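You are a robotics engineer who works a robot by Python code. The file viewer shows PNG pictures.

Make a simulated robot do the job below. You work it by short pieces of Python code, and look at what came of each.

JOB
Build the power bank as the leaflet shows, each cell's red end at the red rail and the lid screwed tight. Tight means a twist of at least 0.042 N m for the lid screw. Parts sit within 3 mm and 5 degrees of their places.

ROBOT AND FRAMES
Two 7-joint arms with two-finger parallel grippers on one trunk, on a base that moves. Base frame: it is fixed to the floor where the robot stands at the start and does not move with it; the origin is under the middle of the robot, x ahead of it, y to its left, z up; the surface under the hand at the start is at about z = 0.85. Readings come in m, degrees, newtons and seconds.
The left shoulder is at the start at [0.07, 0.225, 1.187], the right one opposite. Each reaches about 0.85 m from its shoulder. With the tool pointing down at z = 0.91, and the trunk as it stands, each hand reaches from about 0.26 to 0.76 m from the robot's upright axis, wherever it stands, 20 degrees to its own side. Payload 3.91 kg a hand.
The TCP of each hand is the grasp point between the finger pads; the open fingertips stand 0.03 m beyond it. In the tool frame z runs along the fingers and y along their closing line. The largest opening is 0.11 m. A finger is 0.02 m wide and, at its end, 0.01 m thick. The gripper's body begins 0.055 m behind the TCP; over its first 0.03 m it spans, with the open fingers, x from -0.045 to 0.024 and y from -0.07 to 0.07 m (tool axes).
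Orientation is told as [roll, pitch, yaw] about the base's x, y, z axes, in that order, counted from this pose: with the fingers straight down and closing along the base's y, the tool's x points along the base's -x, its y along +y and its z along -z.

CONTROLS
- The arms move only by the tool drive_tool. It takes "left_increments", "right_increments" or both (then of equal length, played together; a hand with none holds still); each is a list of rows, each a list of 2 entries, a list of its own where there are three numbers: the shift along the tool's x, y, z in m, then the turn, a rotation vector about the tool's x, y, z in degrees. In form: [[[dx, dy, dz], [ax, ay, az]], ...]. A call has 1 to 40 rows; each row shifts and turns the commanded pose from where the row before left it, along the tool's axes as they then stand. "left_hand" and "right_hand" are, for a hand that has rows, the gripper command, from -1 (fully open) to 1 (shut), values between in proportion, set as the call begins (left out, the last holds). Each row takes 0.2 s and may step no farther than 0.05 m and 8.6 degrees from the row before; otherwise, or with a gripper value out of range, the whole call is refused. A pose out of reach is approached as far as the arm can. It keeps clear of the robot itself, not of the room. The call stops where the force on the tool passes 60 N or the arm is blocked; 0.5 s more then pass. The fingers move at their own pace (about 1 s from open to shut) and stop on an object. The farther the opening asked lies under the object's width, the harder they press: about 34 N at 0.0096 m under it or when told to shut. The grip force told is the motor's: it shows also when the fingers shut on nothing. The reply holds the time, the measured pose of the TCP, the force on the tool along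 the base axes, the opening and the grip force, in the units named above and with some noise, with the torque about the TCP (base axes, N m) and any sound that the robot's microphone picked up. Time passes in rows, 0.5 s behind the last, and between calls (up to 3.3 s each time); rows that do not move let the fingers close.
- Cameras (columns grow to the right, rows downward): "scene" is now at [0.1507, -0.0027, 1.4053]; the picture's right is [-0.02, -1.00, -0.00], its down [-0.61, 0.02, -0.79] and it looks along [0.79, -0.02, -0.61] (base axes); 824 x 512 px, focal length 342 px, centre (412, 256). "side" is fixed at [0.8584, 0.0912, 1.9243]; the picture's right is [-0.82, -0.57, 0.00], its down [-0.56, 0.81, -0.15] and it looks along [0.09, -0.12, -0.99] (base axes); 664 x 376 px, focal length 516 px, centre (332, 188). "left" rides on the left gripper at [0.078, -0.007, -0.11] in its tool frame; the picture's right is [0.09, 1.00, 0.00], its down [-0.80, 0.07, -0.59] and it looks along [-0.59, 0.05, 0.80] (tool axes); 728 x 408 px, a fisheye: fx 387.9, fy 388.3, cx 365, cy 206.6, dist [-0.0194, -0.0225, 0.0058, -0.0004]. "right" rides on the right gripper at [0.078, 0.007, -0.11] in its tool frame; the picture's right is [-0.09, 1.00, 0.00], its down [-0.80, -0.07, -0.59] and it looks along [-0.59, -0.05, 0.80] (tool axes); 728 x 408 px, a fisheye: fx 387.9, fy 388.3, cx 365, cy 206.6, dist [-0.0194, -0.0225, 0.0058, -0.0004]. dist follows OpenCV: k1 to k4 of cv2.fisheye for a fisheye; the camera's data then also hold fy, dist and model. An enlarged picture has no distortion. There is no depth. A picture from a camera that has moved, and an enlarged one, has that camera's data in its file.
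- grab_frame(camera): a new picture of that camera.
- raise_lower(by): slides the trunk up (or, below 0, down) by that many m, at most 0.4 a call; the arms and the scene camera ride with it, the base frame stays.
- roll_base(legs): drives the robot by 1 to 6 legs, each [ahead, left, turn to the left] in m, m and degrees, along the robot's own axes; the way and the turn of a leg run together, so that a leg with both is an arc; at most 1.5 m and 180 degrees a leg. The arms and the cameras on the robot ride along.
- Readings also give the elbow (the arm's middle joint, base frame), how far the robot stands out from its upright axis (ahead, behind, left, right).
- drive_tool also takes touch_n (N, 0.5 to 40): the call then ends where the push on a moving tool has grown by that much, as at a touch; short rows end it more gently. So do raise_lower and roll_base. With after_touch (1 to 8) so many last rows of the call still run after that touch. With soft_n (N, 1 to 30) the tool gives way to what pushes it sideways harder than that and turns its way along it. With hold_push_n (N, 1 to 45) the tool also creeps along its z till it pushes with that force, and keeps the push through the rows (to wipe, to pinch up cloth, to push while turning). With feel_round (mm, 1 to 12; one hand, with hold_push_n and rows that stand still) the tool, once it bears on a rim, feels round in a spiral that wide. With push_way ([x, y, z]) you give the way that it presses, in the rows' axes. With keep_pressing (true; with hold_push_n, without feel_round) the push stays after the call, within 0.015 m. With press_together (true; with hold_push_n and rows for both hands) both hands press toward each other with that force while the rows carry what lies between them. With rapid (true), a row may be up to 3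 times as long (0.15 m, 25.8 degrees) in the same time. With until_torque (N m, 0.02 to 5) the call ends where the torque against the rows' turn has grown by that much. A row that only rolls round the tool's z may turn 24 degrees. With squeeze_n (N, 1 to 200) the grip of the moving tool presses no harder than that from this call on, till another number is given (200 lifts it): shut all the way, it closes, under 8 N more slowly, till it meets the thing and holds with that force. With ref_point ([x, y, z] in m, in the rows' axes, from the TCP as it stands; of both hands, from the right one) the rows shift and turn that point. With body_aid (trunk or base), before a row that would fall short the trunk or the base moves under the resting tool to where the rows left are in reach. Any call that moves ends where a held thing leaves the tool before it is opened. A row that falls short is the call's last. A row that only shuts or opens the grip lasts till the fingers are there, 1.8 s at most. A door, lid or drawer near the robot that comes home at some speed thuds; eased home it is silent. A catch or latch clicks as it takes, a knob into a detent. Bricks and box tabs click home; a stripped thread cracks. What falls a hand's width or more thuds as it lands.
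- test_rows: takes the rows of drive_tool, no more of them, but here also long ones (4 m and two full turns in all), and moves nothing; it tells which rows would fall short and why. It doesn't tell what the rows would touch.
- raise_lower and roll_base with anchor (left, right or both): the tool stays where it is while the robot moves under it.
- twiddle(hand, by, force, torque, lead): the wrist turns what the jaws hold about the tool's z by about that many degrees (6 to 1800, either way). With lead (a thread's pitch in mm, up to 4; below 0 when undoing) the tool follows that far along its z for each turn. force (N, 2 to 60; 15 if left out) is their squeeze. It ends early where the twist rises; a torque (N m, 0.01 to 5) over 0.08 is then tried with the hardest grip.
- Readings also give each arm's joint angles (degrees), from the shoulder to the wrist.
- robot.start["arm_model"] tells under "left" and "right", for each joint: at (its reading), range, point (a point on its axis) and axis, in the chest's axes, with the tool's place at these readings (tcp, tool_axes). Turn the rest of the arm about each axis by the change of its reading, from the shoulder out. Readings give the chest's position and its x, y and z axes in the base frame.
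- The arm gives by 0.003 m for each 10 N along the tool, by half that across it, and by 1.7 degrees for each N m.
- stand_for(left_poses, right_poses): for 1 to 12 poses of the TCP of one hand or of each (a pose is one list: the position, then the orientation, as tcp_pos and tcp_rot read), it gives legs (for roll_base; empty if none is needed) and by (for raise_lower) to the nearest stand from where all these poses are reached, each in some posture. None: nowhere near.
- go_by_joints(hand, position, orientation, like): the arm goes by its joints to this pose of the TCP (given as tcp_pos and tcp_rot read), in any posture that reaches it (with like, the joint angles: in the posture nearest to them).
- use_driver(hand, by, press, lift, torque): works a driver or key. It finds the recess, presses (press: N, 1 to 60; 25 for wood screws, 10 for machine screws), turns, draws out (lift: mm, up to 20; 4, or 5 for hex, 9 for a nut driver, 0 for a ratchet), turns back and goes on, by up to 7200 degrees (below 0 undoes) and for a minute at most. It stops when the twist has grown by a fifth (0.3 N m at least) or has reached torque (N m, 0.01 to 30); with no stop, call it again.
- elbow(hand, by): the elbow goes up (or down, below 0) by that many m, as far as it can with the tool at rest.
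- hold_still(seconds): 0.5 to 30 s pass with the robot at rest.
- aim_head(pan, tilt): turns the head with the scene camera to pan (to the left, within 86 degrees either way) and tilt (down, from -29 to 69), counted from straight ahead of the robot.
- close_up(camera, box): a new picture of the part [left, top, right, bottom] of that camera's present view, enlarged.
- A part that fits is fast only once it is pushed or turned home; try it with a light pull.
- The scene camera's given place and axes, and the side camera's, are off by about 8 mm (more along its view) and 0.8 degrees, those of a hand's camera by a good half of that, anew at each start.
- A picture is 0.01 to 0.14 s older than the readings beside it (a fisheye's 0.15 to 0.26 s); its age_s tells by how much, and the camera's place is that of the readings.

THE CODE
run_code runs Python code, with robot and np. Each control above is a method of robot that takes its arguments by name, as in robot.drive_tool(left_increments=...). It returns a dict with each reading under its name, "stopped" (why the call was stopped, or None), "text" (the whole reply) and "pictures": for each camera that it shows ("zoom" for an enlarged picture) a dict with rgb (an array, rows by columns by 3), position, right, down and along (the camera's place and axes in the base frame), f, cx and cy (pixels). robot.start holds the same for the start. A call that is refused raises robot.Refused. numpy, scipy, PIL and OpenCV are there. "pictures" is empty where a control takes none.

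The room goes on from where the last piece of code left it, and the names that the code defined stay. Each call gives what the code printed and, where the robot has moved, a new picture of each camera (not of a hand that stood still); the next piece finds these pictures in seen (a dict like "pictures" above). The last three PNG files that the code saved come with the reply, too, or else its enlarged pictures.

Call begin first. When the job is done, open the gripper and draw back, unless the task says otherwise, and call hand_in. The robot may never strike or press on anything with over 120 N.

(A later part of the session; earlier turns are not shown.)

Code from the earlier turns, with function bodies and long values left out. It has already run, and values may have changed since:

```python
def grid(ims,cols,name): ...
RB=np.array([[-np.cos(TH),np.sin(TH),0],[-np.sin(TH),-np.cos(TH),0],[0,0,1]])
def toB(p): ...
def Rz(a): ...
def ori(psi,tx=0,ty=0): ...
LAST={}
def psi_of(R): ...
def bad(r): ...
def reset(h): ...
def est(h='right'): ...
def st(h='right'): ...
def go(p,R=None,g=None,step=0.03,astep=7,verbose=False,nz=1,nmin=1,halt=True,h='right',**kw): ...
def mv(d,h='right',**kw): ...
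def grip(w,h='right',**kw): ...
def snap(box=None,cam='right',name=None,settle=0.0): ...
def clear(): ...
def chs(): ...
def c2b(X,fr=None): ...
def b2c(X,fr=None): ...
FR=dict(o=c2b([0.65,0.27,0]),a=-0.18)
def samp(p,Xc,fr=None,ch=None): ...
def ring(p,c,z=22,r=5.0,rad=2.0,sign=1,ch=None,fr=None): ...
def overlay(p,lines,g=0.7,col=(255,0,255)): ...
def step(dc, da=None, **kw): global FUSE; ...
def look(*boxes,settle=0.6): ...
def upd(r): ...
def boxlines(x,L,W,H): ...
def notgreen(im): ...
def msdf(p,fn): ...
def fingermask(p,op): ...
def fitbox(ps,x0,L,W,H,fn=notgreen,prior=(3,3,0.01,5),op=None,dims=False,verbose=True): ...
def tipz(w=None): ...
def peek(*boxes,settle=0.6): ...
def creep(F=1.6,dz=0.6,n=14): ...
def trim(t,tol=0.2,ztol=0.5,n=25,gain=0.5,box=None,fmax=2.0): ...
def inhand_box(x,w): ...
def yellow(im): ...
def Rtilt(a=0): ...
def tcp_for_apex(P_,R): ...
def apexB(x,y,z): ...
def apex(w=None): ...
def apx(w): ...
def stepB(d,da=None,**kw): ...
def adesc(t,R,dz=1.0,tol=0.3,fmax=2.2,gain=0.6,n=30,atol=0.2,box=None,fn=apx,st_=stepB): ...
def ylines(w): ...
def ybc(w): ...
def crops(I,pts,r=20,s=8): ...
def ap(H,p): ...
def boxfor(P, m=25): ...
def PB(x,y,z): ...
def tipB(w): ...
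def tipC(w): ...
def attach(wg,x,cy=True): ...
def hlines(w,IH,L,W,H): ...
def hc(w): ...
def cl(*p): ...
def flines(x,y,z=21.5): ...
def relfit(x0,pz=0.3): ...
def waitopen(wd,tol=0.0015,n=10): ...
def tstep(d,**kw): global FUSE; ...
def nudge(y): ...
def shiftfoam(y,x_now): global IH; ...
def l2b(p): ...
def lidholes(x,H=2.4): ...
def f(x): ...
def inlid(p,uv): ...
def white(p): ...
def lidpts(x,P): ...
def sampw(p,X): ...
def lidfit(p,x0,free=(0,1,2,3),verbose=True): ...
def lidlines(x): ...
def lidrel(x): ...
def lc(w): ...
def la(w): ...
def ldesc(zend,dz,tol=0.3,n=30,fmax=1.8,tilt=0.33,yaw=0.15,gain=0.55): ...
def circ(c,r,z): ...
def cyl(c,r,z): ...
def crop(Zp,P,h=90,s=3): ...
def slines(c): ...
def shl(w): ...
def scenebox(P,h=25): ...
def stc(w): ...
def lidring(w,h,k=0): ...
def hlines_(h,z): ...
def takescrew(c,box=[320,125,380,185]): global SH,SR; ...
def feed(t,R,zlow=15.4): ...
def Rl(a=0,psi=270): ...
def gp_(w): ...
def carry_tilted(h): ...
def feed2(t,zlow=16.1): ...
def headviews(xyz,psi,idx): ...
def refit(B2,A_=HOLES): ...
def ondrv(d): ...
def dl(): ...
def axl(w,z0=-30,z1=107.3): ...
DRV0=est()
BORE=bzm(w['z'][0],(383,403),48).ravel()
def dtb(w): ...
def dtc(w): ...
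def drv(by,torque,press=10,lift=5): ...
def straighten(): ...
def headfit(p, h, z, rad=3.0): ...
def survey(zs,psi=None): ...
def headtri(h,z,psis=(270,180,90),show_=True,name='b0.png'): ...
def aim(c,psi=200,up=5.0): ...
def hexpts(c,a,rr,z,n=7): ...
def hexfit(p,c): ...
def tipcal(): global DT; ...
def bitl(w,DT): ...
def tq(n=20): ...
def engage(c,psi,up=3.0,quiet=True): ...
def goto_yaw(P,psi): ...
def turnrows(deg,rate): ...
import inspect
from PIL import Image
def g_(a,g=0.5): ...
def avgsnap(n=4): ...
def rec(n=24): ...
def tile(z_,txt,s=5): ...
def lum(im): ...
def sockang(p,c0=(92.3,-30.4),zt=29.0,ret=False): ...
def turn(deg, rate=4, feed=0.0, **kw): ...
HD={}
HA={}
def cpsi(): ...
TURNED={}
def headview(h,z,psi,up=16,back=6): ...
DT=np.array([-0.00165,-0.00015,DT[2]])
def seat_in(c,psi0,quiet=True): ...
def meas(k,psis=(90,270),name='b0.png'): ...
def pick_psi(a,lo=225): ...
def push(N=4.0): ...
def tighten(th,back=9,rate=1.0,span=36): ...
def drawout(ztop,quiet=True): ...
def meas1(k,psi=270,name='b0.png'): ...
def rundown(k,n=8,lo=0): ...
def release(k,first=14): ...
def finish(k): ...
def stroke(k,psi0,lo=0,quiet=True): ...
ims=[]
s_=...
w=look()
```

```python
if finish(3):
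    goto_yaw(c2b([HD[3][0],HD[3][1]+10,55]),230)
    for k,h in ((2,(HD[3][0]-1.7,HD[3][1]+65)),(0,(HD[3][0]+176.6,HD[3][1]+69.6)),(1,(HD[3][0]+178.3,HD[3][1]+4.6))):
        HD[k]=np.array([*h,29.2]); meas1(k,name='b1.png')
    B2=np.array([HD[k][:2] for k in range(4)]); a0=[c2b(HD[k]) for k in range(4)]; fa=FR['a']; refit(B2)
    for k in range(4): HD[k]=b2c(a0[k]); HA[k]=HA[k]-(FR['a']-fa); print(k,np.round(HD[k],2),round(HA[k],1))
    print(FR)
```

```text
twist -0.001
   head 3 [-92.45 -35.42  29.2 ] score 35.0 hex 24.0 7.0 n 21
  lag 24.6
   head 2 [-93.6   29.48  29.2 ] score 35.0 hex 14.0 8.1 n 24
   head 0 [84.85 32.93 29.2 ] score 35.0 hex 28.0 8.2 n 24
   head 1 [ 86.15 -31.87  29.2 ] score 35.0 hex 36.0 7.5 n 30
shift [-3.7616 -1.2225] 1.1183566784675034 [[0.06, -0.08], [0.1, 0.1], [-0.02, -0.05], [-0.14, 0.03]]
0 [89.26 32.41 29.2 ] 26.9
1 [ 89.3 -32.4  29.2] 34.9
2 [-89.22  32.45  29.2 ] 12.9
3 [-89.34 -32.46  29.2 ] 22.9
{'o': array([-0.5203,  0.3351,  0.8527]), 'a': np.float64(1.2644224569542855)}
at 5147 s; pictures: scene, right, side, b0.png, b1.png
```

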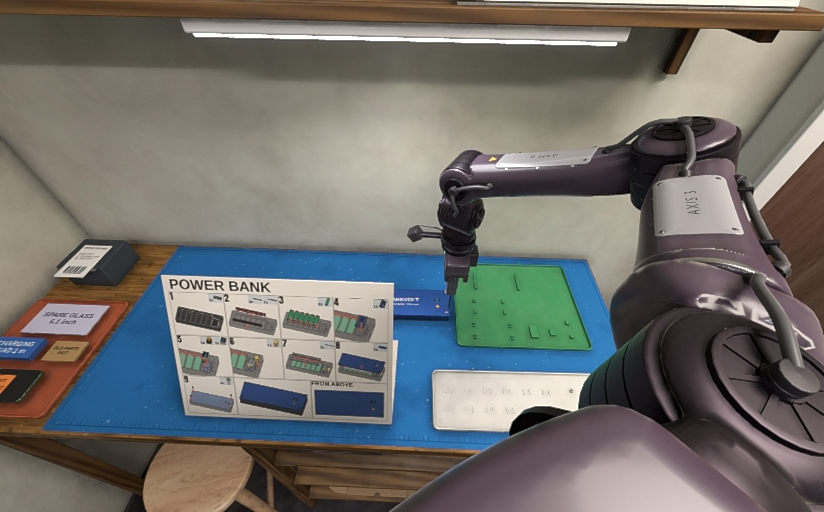

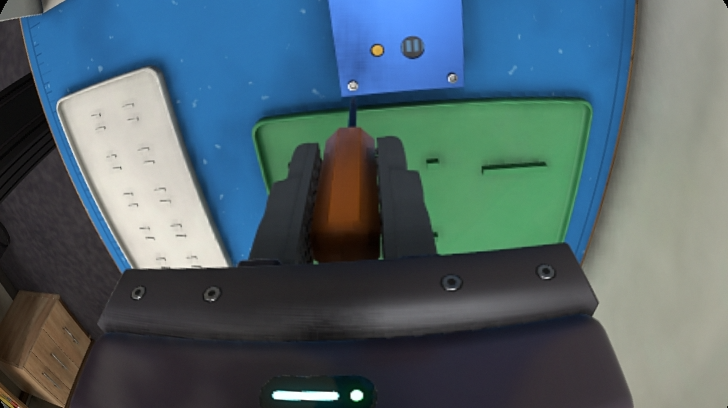

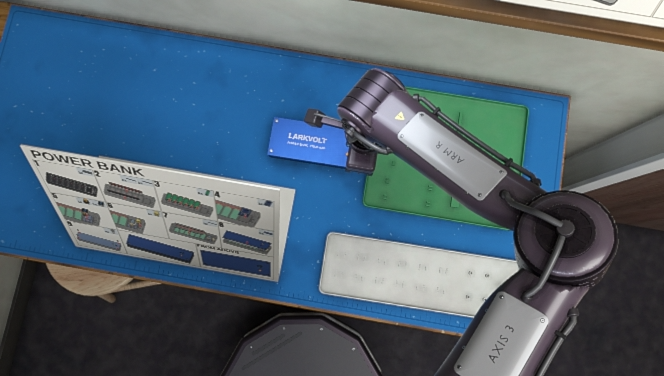

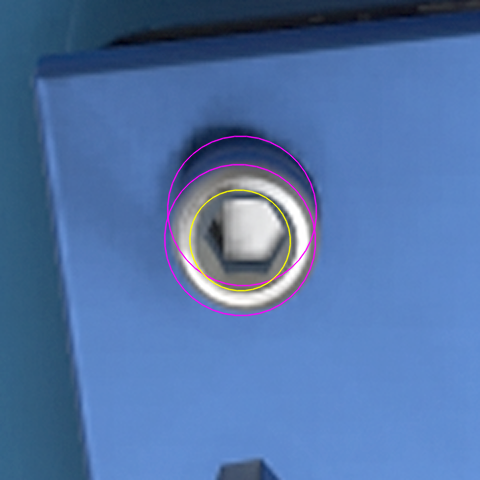

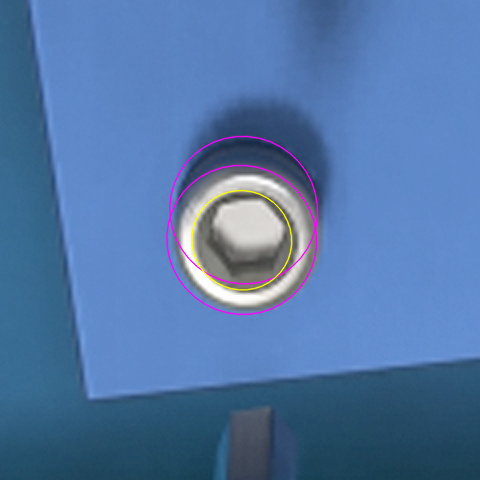

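```python
psi0=pick_psi(HA[1],lo=200); t,dp=seat_in(HD[1],psi0); ims=[avgsnap(2)]
if dp>1.5:
    s_=tighten(0.05,back=0,rate=1.2,span=45); ims.append(avgsnap(2))
    if s_:
        s_=tighten(0.07,back=17,rate=1.2,span=45); ims.append(avgsnap(2))
    ps_stop=cpsi()
Image.fromarray(np.hstack([tile(q,'') for q in ims])).save('b1.png')
w=look(); print(np.round(dtc(w),2),psi_of(w['R']))
```

```text
engage psi 207.4 tip [ 88.69 -32.1   29.25] depth -0.05 [1.2 1.2 3.4] steps 3
   wiggled [ 89.29 -32.69  27.25] 1.95 [2.2 1.3 1.9]
  th 0.05 base 0.002 psi 207.8 -> 187.8 STOP static 0.013 F0 [0.9 0.7 3.5]
  th 0.07 base 0.005 psi 204.8 -> 171.9 STOP static 0.024 F0 [0.4 0.1 5.3]
[ 88.81 -32.9   27.86] [  0.2162  -0.2641 173.2192]
at 5218 s; pictures: scene, right, side, b1.png
```

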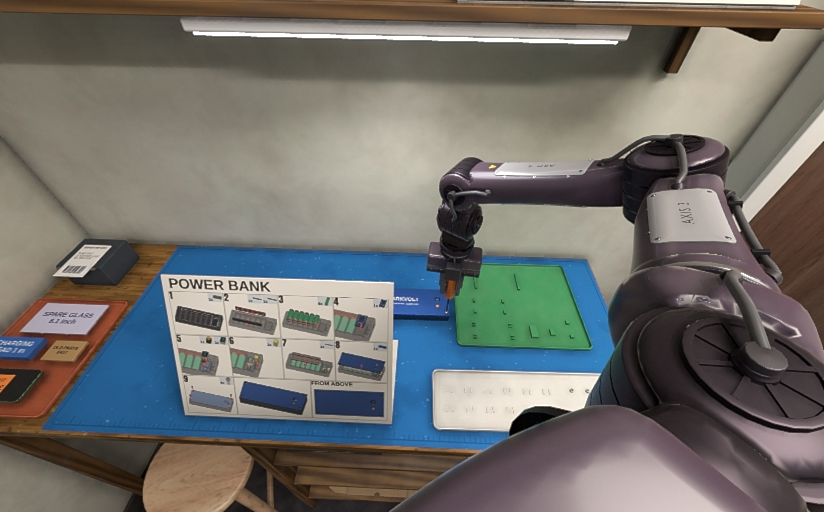

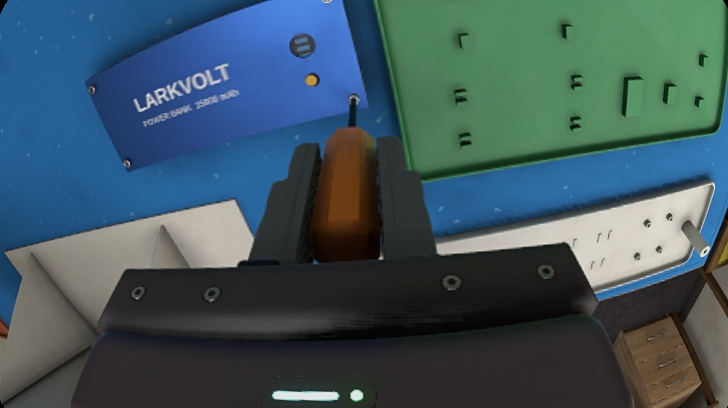

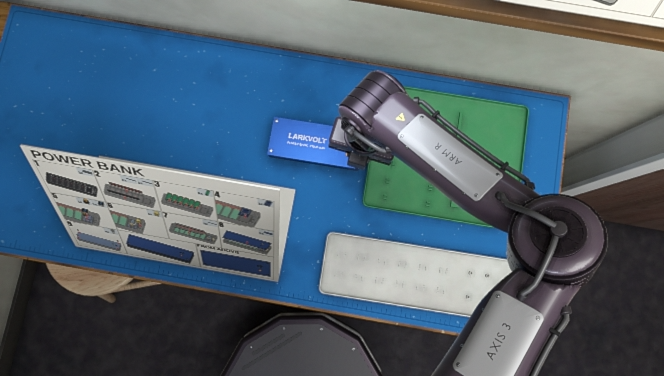

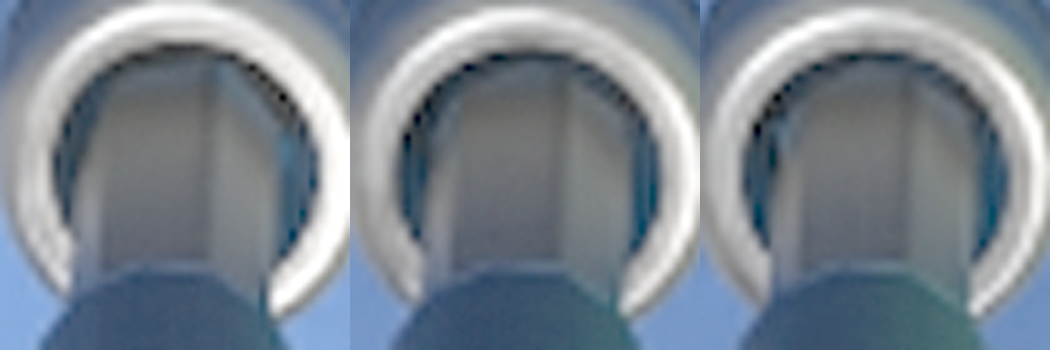

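```python
def hexfine(p,c):
    A_=np.arange(0,60,1.0); S_=np.zeros(60)
    for dz in (0.3,0.6,0.9):
      for dx in (-0.15,0,0.15):
        for dy in (-0.15,0,0.15):
            cc=np.array(c[:2])+[dx,dy]
            Pi=np.array([hexpts(cc,a,1.47,c[2]-dz) for a in A_]);Po=np.array([hexpts(cc,a,1.67,c[2]-dz) for a in A_])
            S_=np.maximum(S_,np.sqrt(np.abs(samp(p,Pi)-samp(p,Po))).mean(1))
    S2=np.clip(S_-np.percentile(S_,60),0,None); return np.angle((S2*np.exp(2j*np.pi*A_/60)).sum())/2/np.pi*60%60
def survey(ks,name):
    out={};tl=[]
    for k in ks:
        c=HD[k]; w=headview(c[:2],c[2],270); p=w['z'][0]; xy,sc=headfit(p,c[:2],c[2]); c=np.array([*xy,c[2]]); HD[k]=c; HA[k]=hexfine(p,c); out[k]=round(HA[k],1)
        tl.append(crop(p,c2b(c),h=70,s=3)); print(k,np.round(c,2),round(HA[k],1),'t',LAST['clock'])
    grid([overlay(q,[],g=0.7) for q in tl],4,name); return out
if finish(1):
    SV1=survey((1,0,2,3),'b0.png')
```

```text
twist -0.01
   head 1 [ 88.75 -32.6   29.2 ] score 35.0 hex 20.0 7.5 n 29
  lag 20.6
1 [ 88.75 -32.65  29.2 ] 21.0 t 5245.6
0 [88.91 32.16 29.2 ] 29.1 t 5249.7
2 [-89.62  32.65  29.2 ] 12.7 t 5252.1
3 [-89.74 -32.26  29.2 ] 25.2 t 5253.8
at 5254 s; pictures: scene, right, side, b0.png
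```

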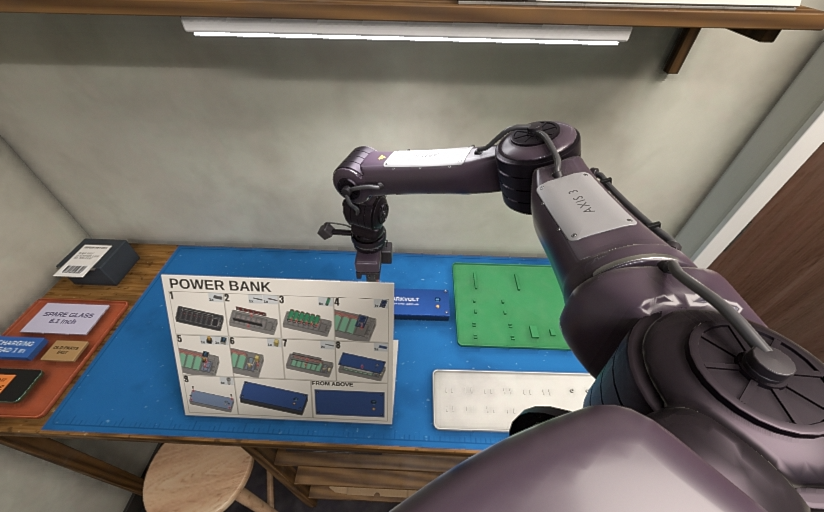

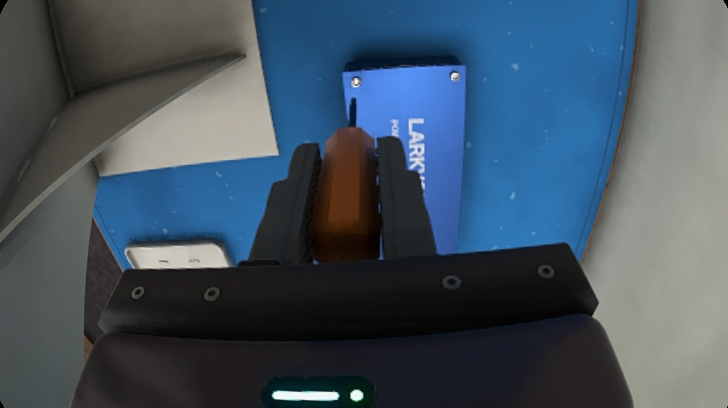

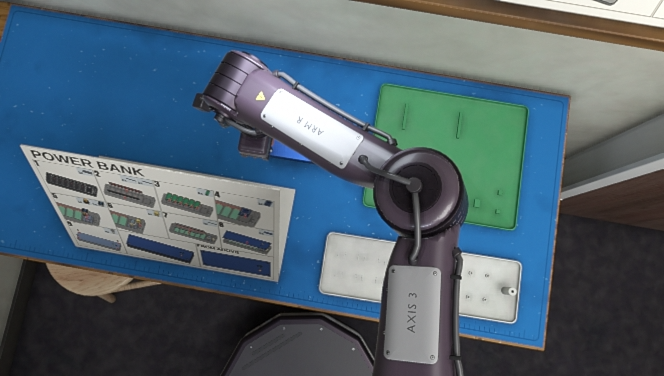

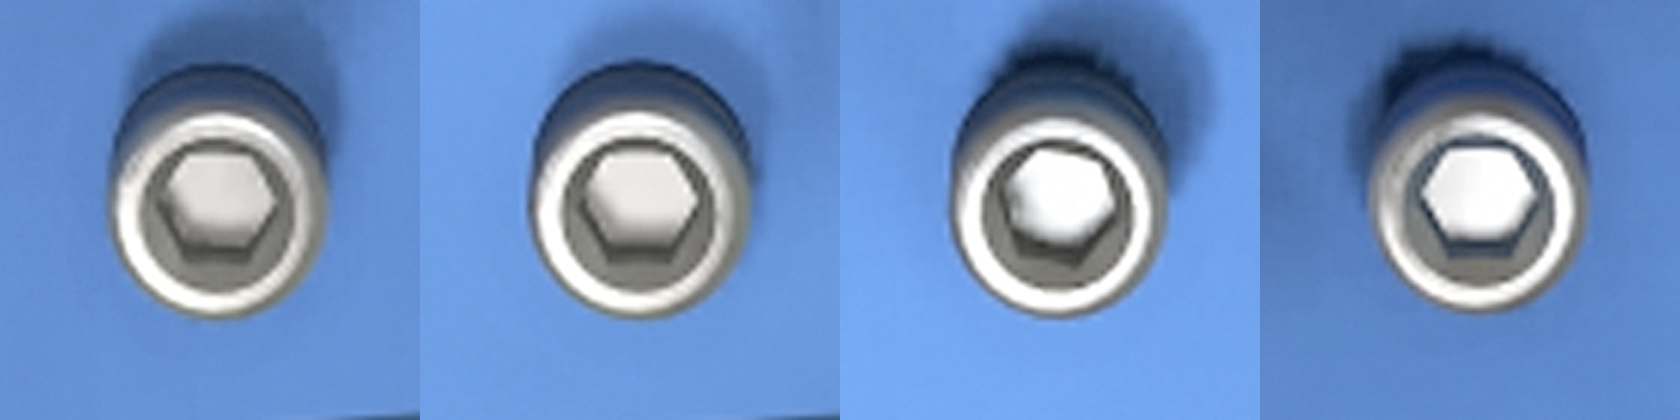

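```python
for k in (3,2,0):
    goto_yaw(c2b([*HD[k][:2],45]),270); meas1(k)
    psi0=pick_psi(HA[k],lo=200); t,dp=seat_in(HD[k],psi0)
    if dp<1.5: print('not in'); break
    a0=HA[k]; s_=tighten(0.06,back=0,rate=1.0,span=36); ps_stop=cpsi()
    if not s_: break
    if not finish(k): print('stuck'); break
    print('screw',k,'angle',round(a0,1),'->',HA[k])
```

```text
head 3 [-89.69 -32.21  29.2 ] score 35.0 hex 22.0 7.7 n 25
 engage psi 254.5 tip [-89.48 -32.15  27.79] depth 1.41 [0.9 0.9 2.6] steps 8
   wiggled [-89.46 -32.12  27.65] 1.55 [-1.1 -0.3  3. ]
  th 0.06 base -0.002 psi 254.3 -> 239.8 STOP static 0.023 F0 [-0.1  0.5  3. ]
  twist -0.005
   head 3 [-89.9  -32.36  29.2 ] score 35.0 hex 24.0 7.9 n 26
  lag 16.7
screw 3 angle 22.0 -> 24.0
   head 2 [-89.77  32.5   29.2 ] score 35.0 hex 14.0 8.3 n 23
 engage psi 246.5 tip [-89.53  32.78  27.74] depth 1.46 [0.7 0.3 2.4] steps 7
   wiggled [-89.61  32.57  27.74] 1.46 [1.3 0.8 4.7]
   wiggled [-89.67  32.5   27.68] 1.52 [0.9 0.2 2.9]
  th 0.06 base 0.005 psi 246.4 -> 228.2 STOP static 0.018 F0 [0.4 0.4 3.2]
  twist 0.006
   head 2 [-90.39  32.49  29.2 ] score 35.0 hex 10.0 8.4 n 24
  lag 14.3
screw 2 angle 14.0 -> 10.0
   head 0 [88.16 32.21 29.2 ] score 35.0 hex 24.0 8.0 n 24
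 engage psi 256.5 tip [88.44 32.25 27.78] depth 1.42 [0.4 0.7 5. ] steps 11
   wiggled [88.49 32.16 27.65] 1.55 [0.7 1.1 4.8]
  th 0.06 base -0.012 psi 257.0 -> 241.4 STOP static 0.02 F0 [-0.2  1.1  5.4]
  twist -0.003
   head 0 [87.99 32.01 29.2 ] score 35.0 hex 22.0 7.6 n 26
  lag 13.1
screw 0 angle 24.0 -> 22.0
at 5444 s; pictures: scene, right, side, b0.png
```

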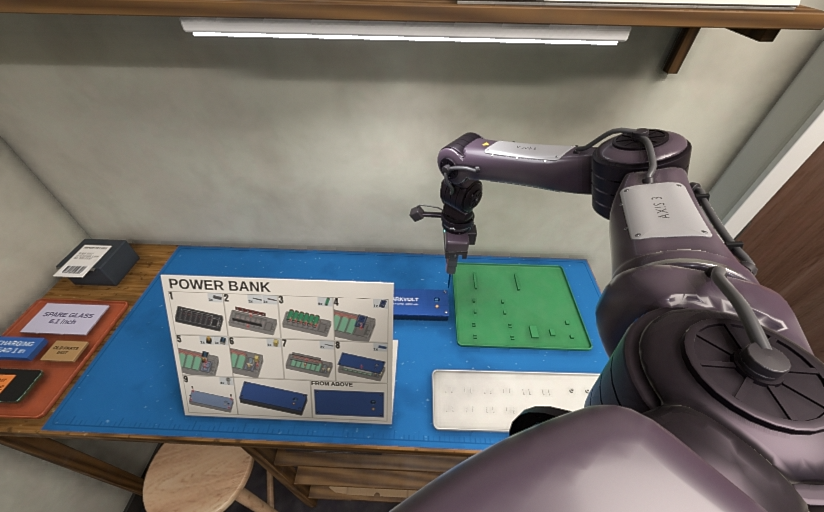

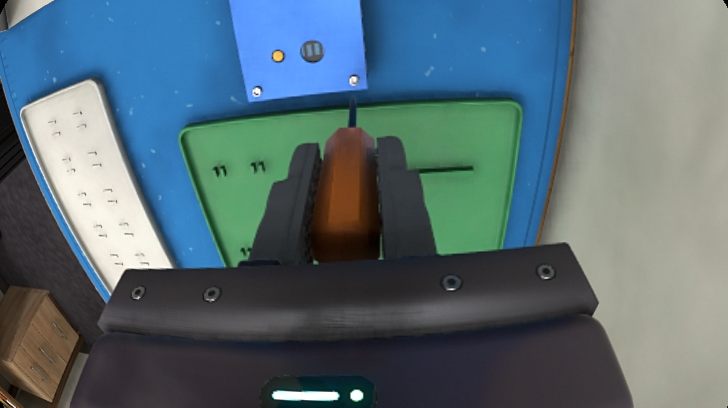

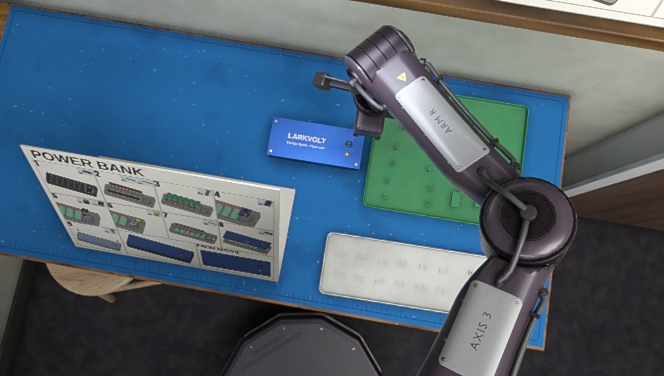

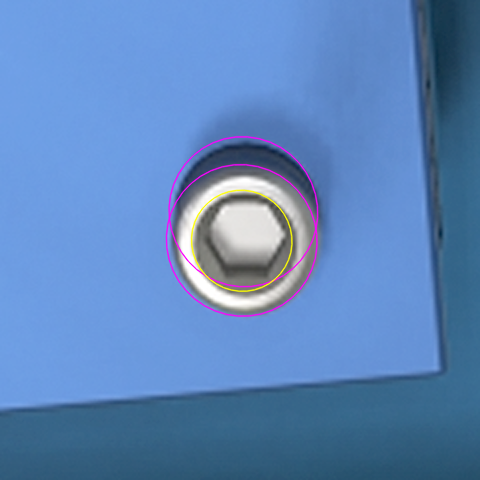

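```python
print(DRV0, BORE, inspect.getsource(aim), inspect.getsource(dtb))
def gotip(x,y,z,psi,**kw): return go(PB(x,y,z)-ori(psi)@DT,ori(psi),**kw)
w=look(); t=dtb(w); gotip(t[0],t[1],85,250)
for s_ in (0.33,0.66):
    gotip(t[0]+(-91-t[0])*s_,t[1]+(107-t[1])*s_,85,240); w=look(); print(w['n'],np.round(dtb(w),1),LAST['right_joint angles'])
gotip(-91,107,75,240); w=look([320,50,390,120]); print(w['n'],np.round(dtb(w),1),LAST['right_joint angles'])
```

```text
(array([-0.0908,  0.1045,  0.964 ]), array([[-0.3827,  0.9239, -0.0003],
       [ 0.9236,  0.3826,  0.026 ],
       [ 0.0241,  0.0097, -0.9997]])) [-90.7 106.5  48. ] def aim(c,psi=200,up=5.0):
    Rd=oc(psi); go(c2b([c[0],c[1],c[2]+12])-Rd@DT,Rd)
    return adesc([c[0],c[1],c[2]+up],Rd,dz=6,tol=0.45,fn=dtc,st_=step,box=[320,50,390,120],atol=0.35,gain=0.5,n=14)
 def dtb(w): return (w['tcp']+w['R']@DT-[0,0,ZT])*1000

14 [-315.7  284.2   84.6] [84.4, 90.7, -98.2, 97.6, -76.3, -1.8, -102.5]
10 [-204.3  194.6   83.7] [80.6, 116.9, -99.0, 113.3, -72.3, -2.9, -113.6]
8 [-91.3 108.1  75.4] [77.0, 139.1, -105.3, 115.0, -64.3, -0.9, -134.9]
at 5453 s; pictures: scene, right, side, 10667_zoom.png, 10668_zoom.png, 10669_zoom.png
```

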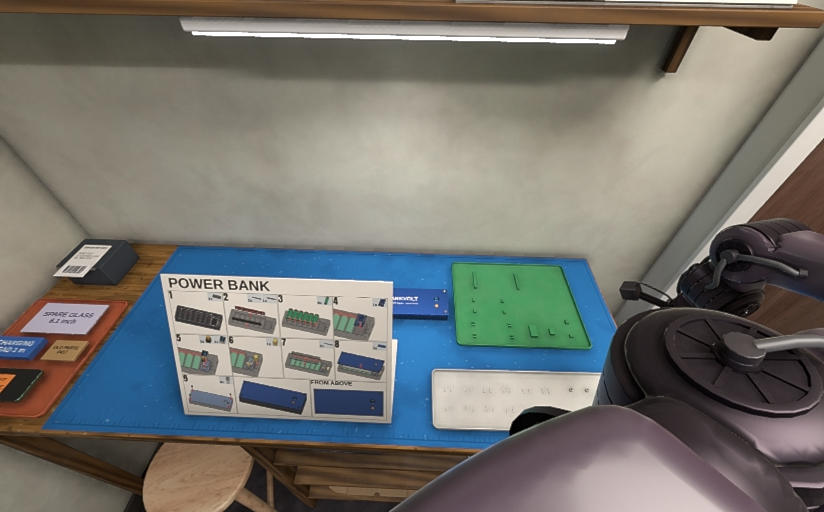

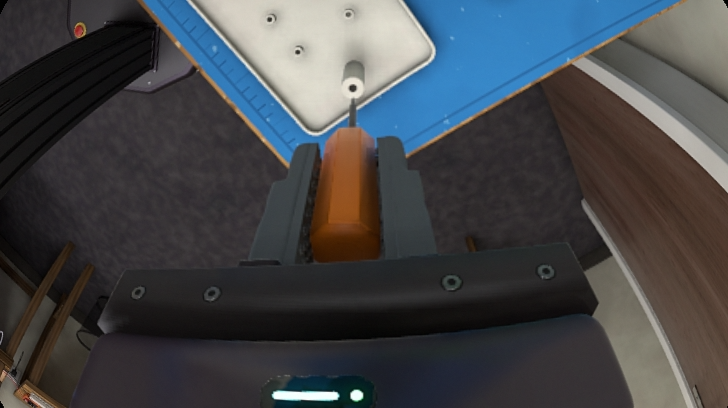

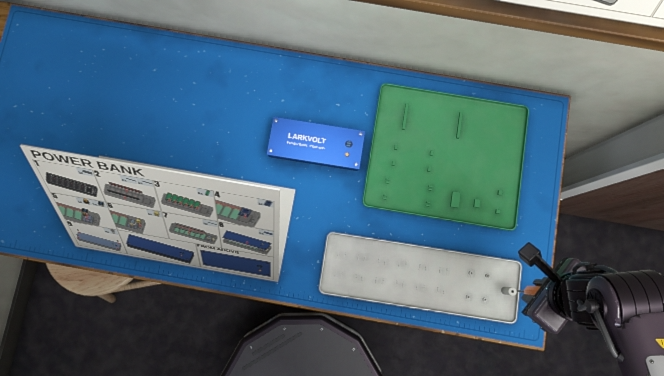

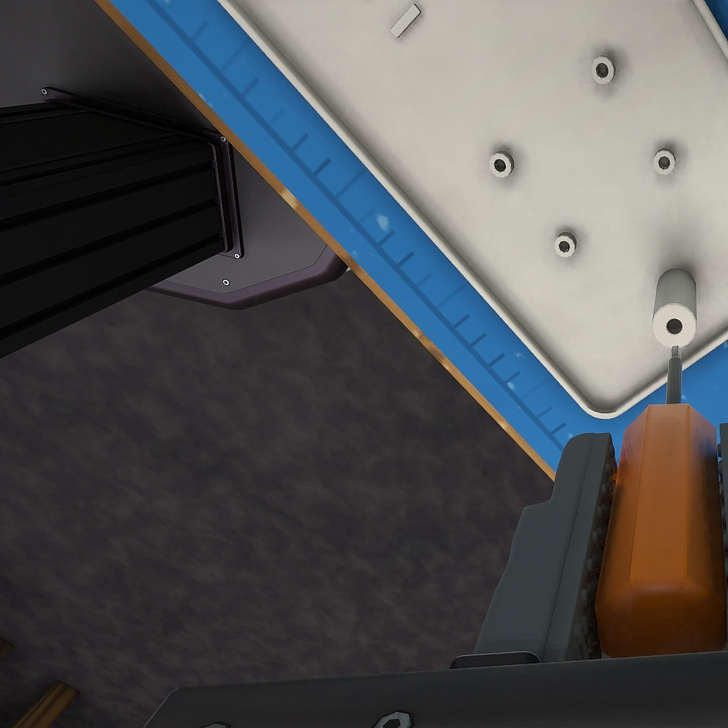

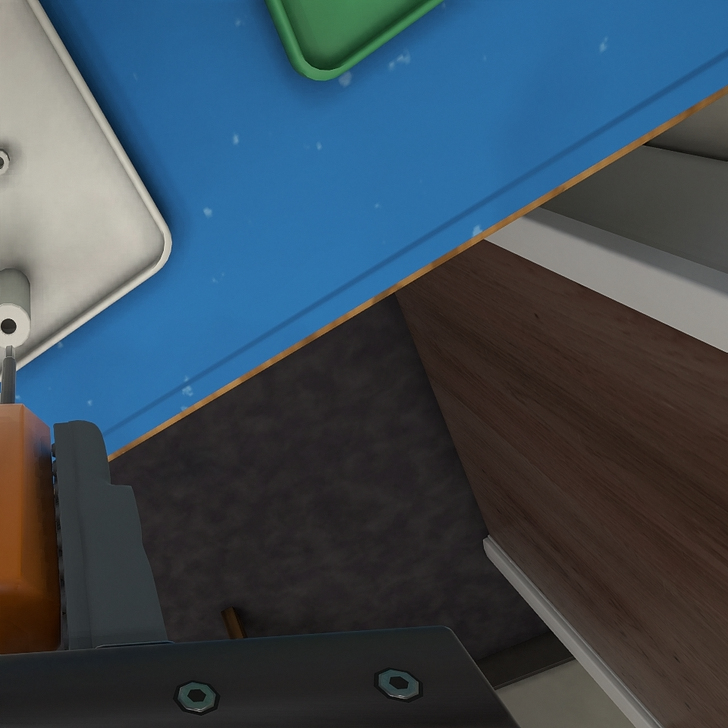

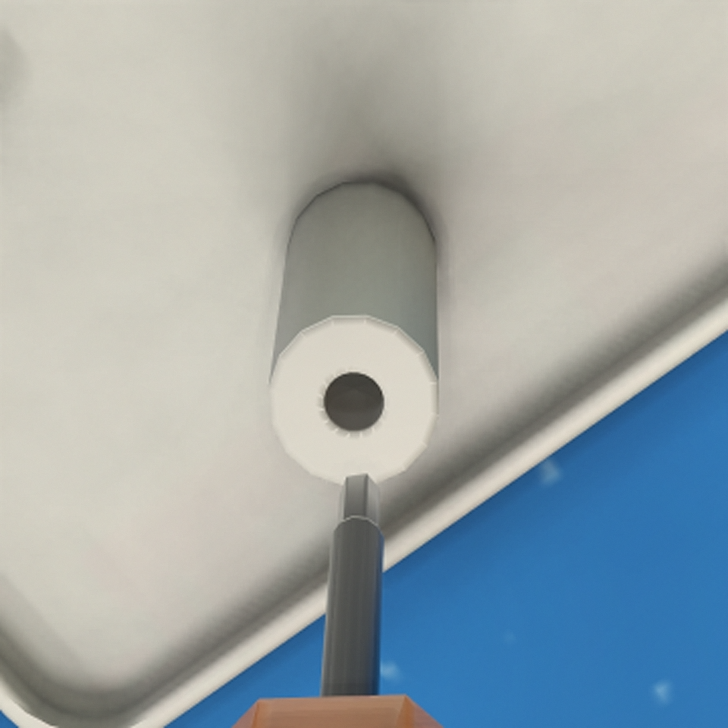

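```python
def bore(w,guess): 
    c,s_=ring(w['z'][0],guess,48,r=2.85,rad=3.0,sign=-1); return c,s_
g0=b2c(PB(-91,107,48))[:2]; cb,s_=bore(w,g0); print(cb,s_,(c2b([*cb,48])*1000)[:2],np.round(dtc(w),2))
turn(37.5,rate=4)
for i in range(14):
    w=look([320,50,390,120],settle=0.7); cb,s_=bore(w,cb); t=dtc(w); e=cb-t[:2]
    print(w['n'],np.round(cb,2),round(s_,1),np.round(t,2),np.round(psi_of(w['R']),2),np.round(w['F'],1))
    if t[2]<52.5 and np.abs(e).max()<0.45: break
    dz=-min(t[2]-51.5,8) if t[2]>52.5 and np.abs(e).max()<2 else 0
    step([*(0.55*e),dz])
```

```text
[ 424.3667 -238.4405] 35.0 [-90.7802 106.1046] [ 423.88 -236.47   75.43]
  loc: too few
0 [ 424.72 -238.29] 35.0 [ 423.88 -236.47   75.43] [   0.01    0.01 -157.37] [ 0.2 -0.1 -0.3]
  loc: too few
0 [ 425.57 -238.24] 35.0 [ 424.34 -237.47   67.43] [   0.01    0.01 -157.37] [-0.   0.9  0. ]
  loc: too few
0 [ 425.42 -237.14] 35.0 [ 425.01 -237.89   59.43] [   0.01    0.01 -157.37] [-0.9  0.3  0.1]
  loc: too few
0 [ 425.62 -238.39] 29.5 [ 425.24 -237.48   51.5 ] [   0.01    0.01 -157.37] [ 0.3  0.5 -0.6]
  loc: too few
0 [ 425.12 -238.49] 30.4 [ 425.45 -237.98   51.5 ] [   0.01    0.01 -157.37] [-0.1  0.2  0.2]
  loc: too few
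0 [ 425.07 -238.49] 30.4 [ 425.26 -238.26   51.5 ] [   0.01    0.01 -157.37] [ 0.1 -0.3 -0.4]
at 5462 s; pictures: scene, right, side, 10698_zoom.png, 10699_zoom.png, 10700_zoom.png
```

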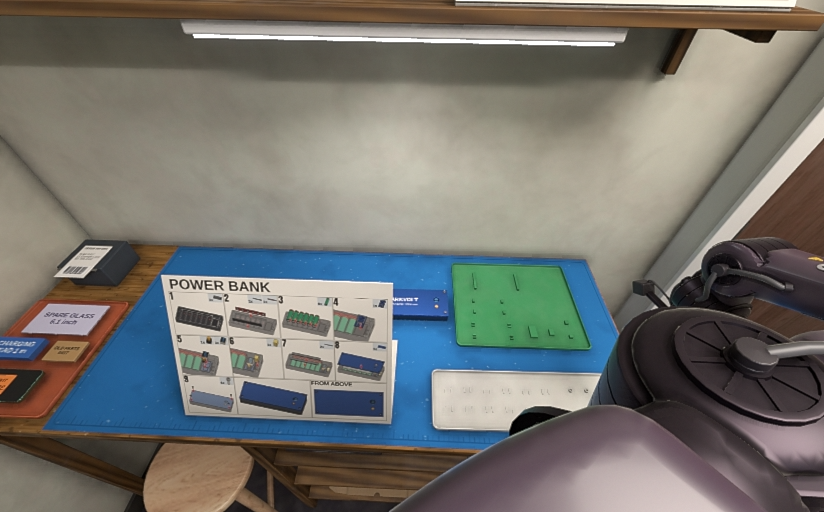

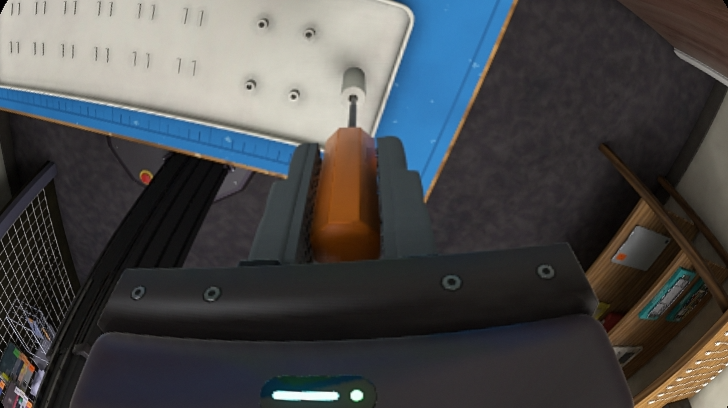

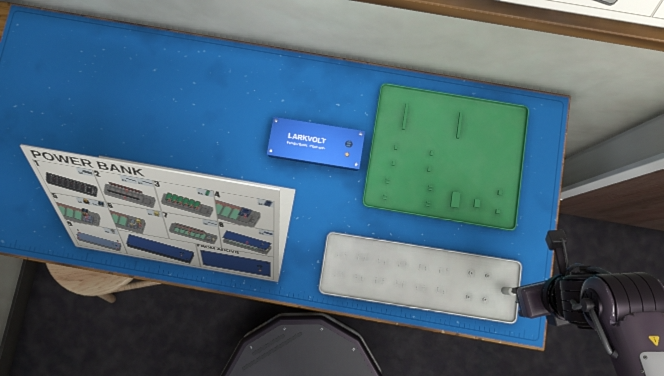

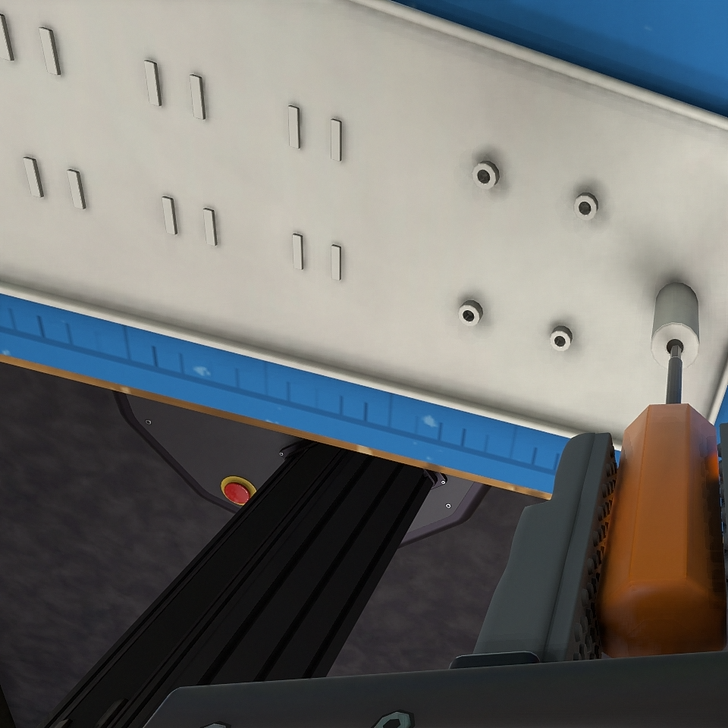

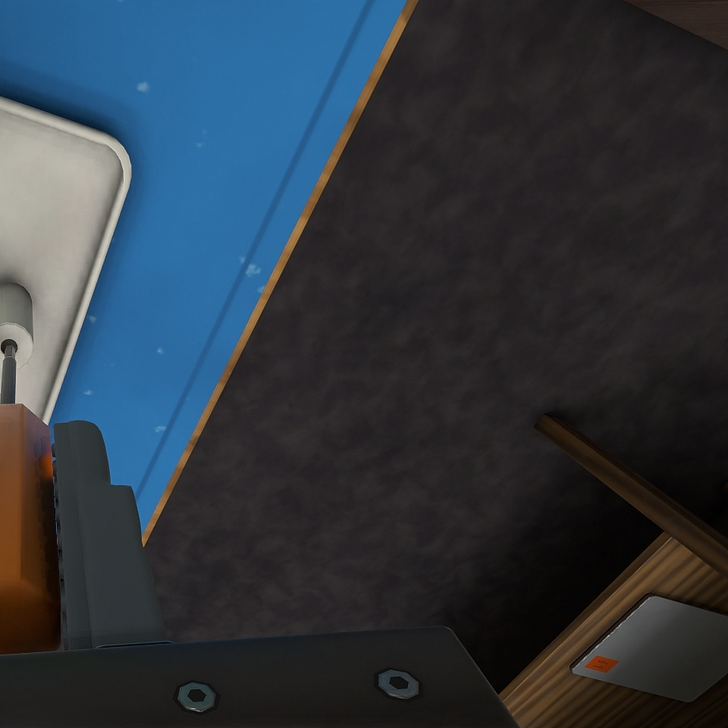

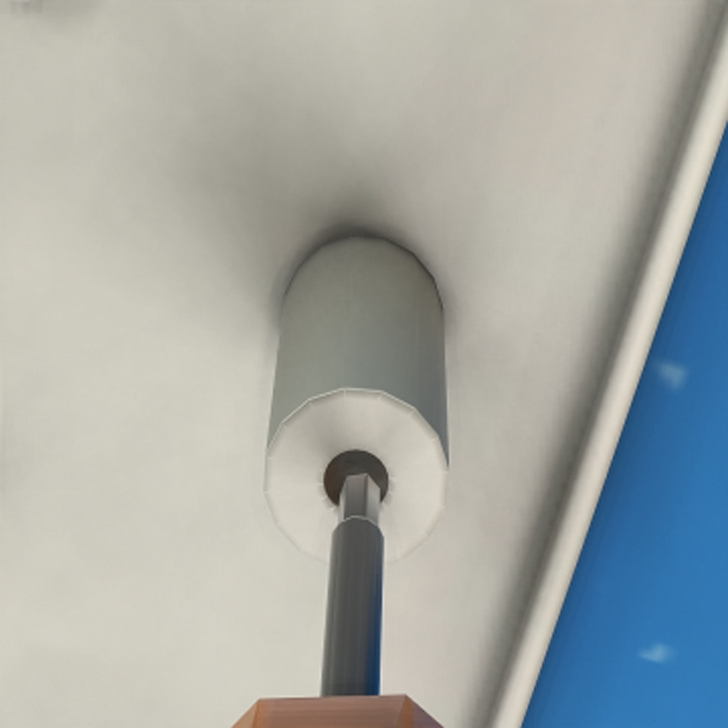

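```python
def mF(t=0.8):
    upd(robot.hold_still(seconds=t)); return Rz(-FR['a'])@(RB.T@np.array(LAST['right_mean force']))+[0,0,0.4]
def tipnow(): return b2c(est()[0]+est()[1]@DT)
for i in range(40):
    z=tipnow()[2]; F_=mF()
    print(round(z,1),np.round(F_,1))
    if F_[2]>1.8 or z<2: break
    d=np.where(np.abs(F_[:2])>1.0,0.35*np.sign(F_[:2]),0)
    step([*d,-(1.5 if z>38 else 4 if z>11 else 0.9)])
w=look([300,50,410,160]); print(np.round(dtc(w),1))
```

```text
51.5 [-0.1  0.1 -0.1]
50.0 [-0.4  0.2 -0.5]
48.5 [-0.1  0.4 -0.1]
47.0 [ 0.1 -0.2 -0.2]
45.5 [ 0.4 -0.4 -0.5]
44.0 [ 0.2 -0.1 -0. ]
42.5 [-0.1 -0.  -0.2]
41.0 [-0.  -0.1 -0.1]
39.5 [ 0.  -0.1 -0.1]
38.0 [-0.1 -0.1 -0.3]
34.0 [ 0.2  0.2 -0. ]
30.0 [-0.1 -0.   0.2]
26.0 [-0.2  0.2 -0.2]
22.0 [ 0.1  0.  -0. ]
18.0 [-0.   0.2 -0.3]
14.0 [-0.3  0.2 -0.4]
10.0 [ 0.1  0.2 -0.4]
9.1 [0.2 0.  0.2]
8.2 [ 0.   0.1 -0. ]
7.3 [-0.3 -0.5 -0.3]
6.4 [ 0.1 -0.3  0.1]
5.5 [-0.2  0.1 -0.3]
4.6 [ 0.3 -0.   1.8]
3.7 [ 0.2 -0.3  4.9]
  loc: too few
[ 425.3 -238.3    3.7]
at 5495 s; pictures: scene, right, side, 10750_zoom.png, 10751_zoom.png, 10752_zoom.png
```

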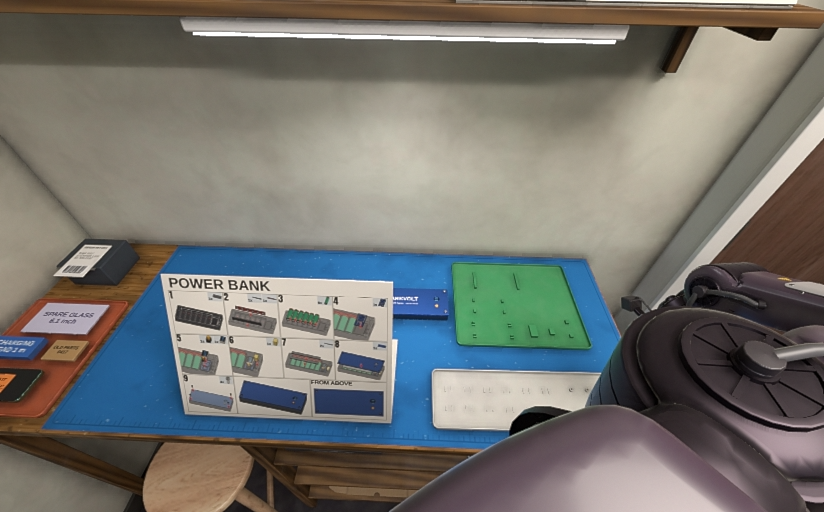

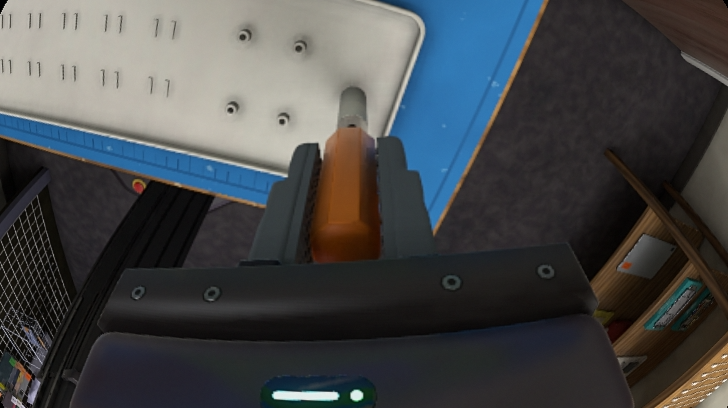

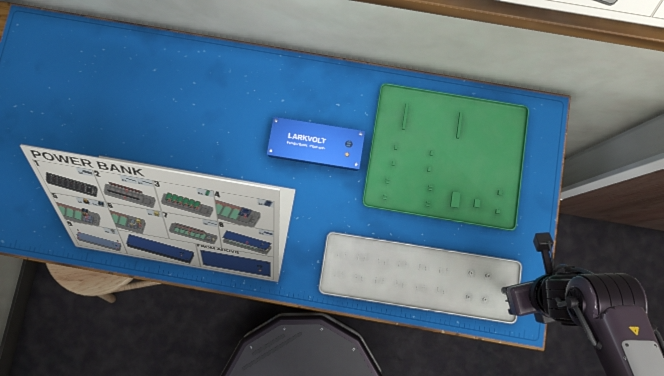

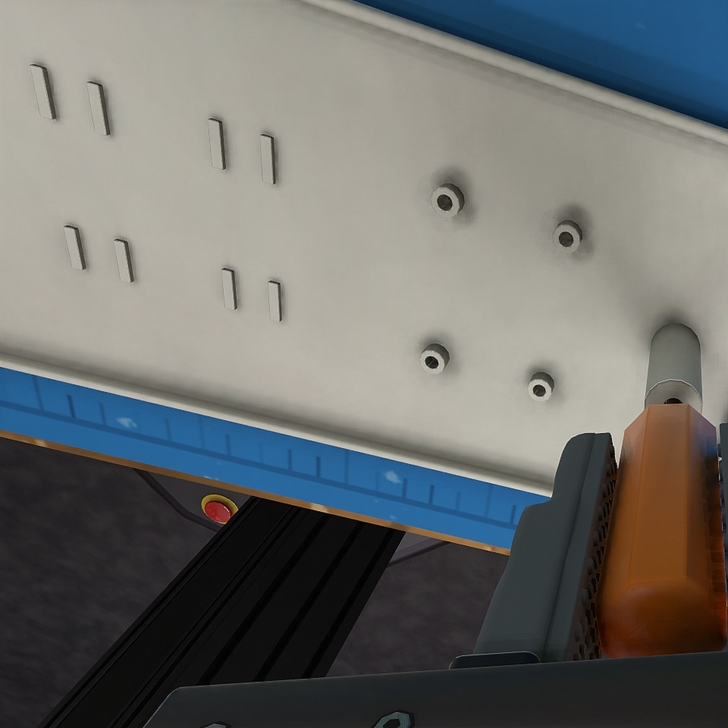

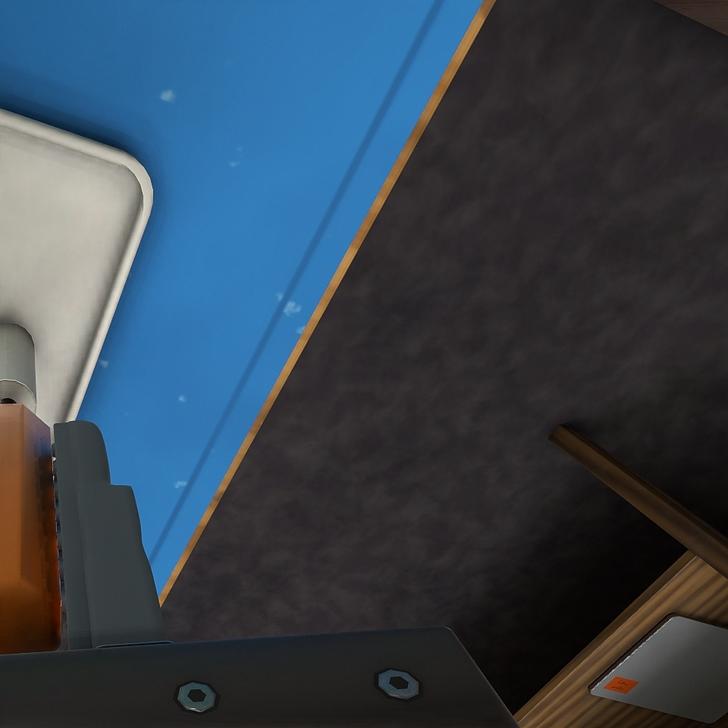

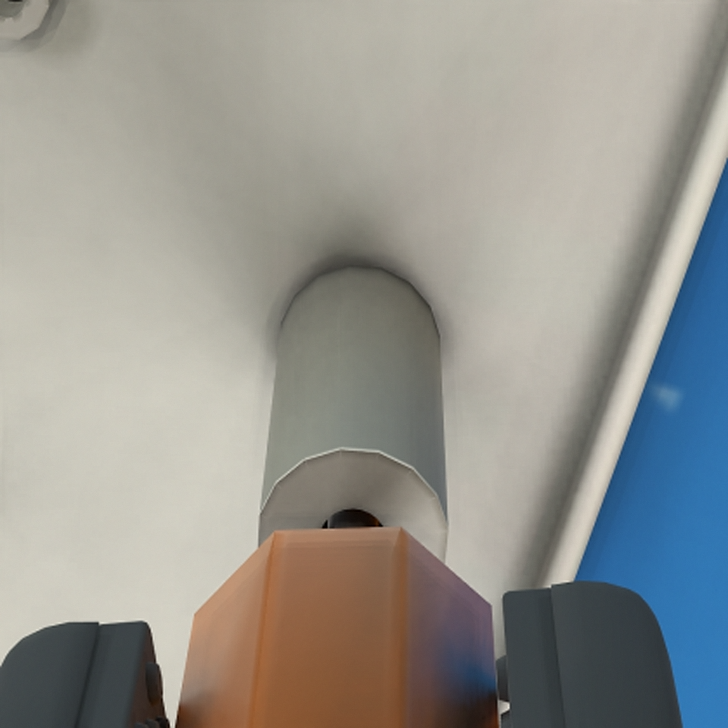

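```python
step([0,0,1.0]); print(mF())
grip(0.032); print(LAST['right_opening'],mF()); grip(0.060); print(LAST['right_opening'],mF())
mv([0,0,45],step=0.008); print(mF()); mv([0,0,55],step=0.012); print(mF()); st()
p=snap([280,40,440,200])
```

```text
[0.6565 0.1779 2.01  ]
0.0317 [0.4195 0.1721 0.53  ]
0.0599 [-0.0868  0.3439  0.44  ]
[-0.0361  0.0624  0.62  ]
[0.0489 0.0539 0.45  ]
R p [ -90.5  107.7 1064.2] rd [-0.  -0.2 -0.4] rot [   0.     -0.02 -157.41] F [-1.   0.4 -0.6] open 59.9 grip 0.0 q [ 74 142 -99 117 -67   3 -96]
at 5506 s; pictures: scene, right, side, 10764_zoom.png
```

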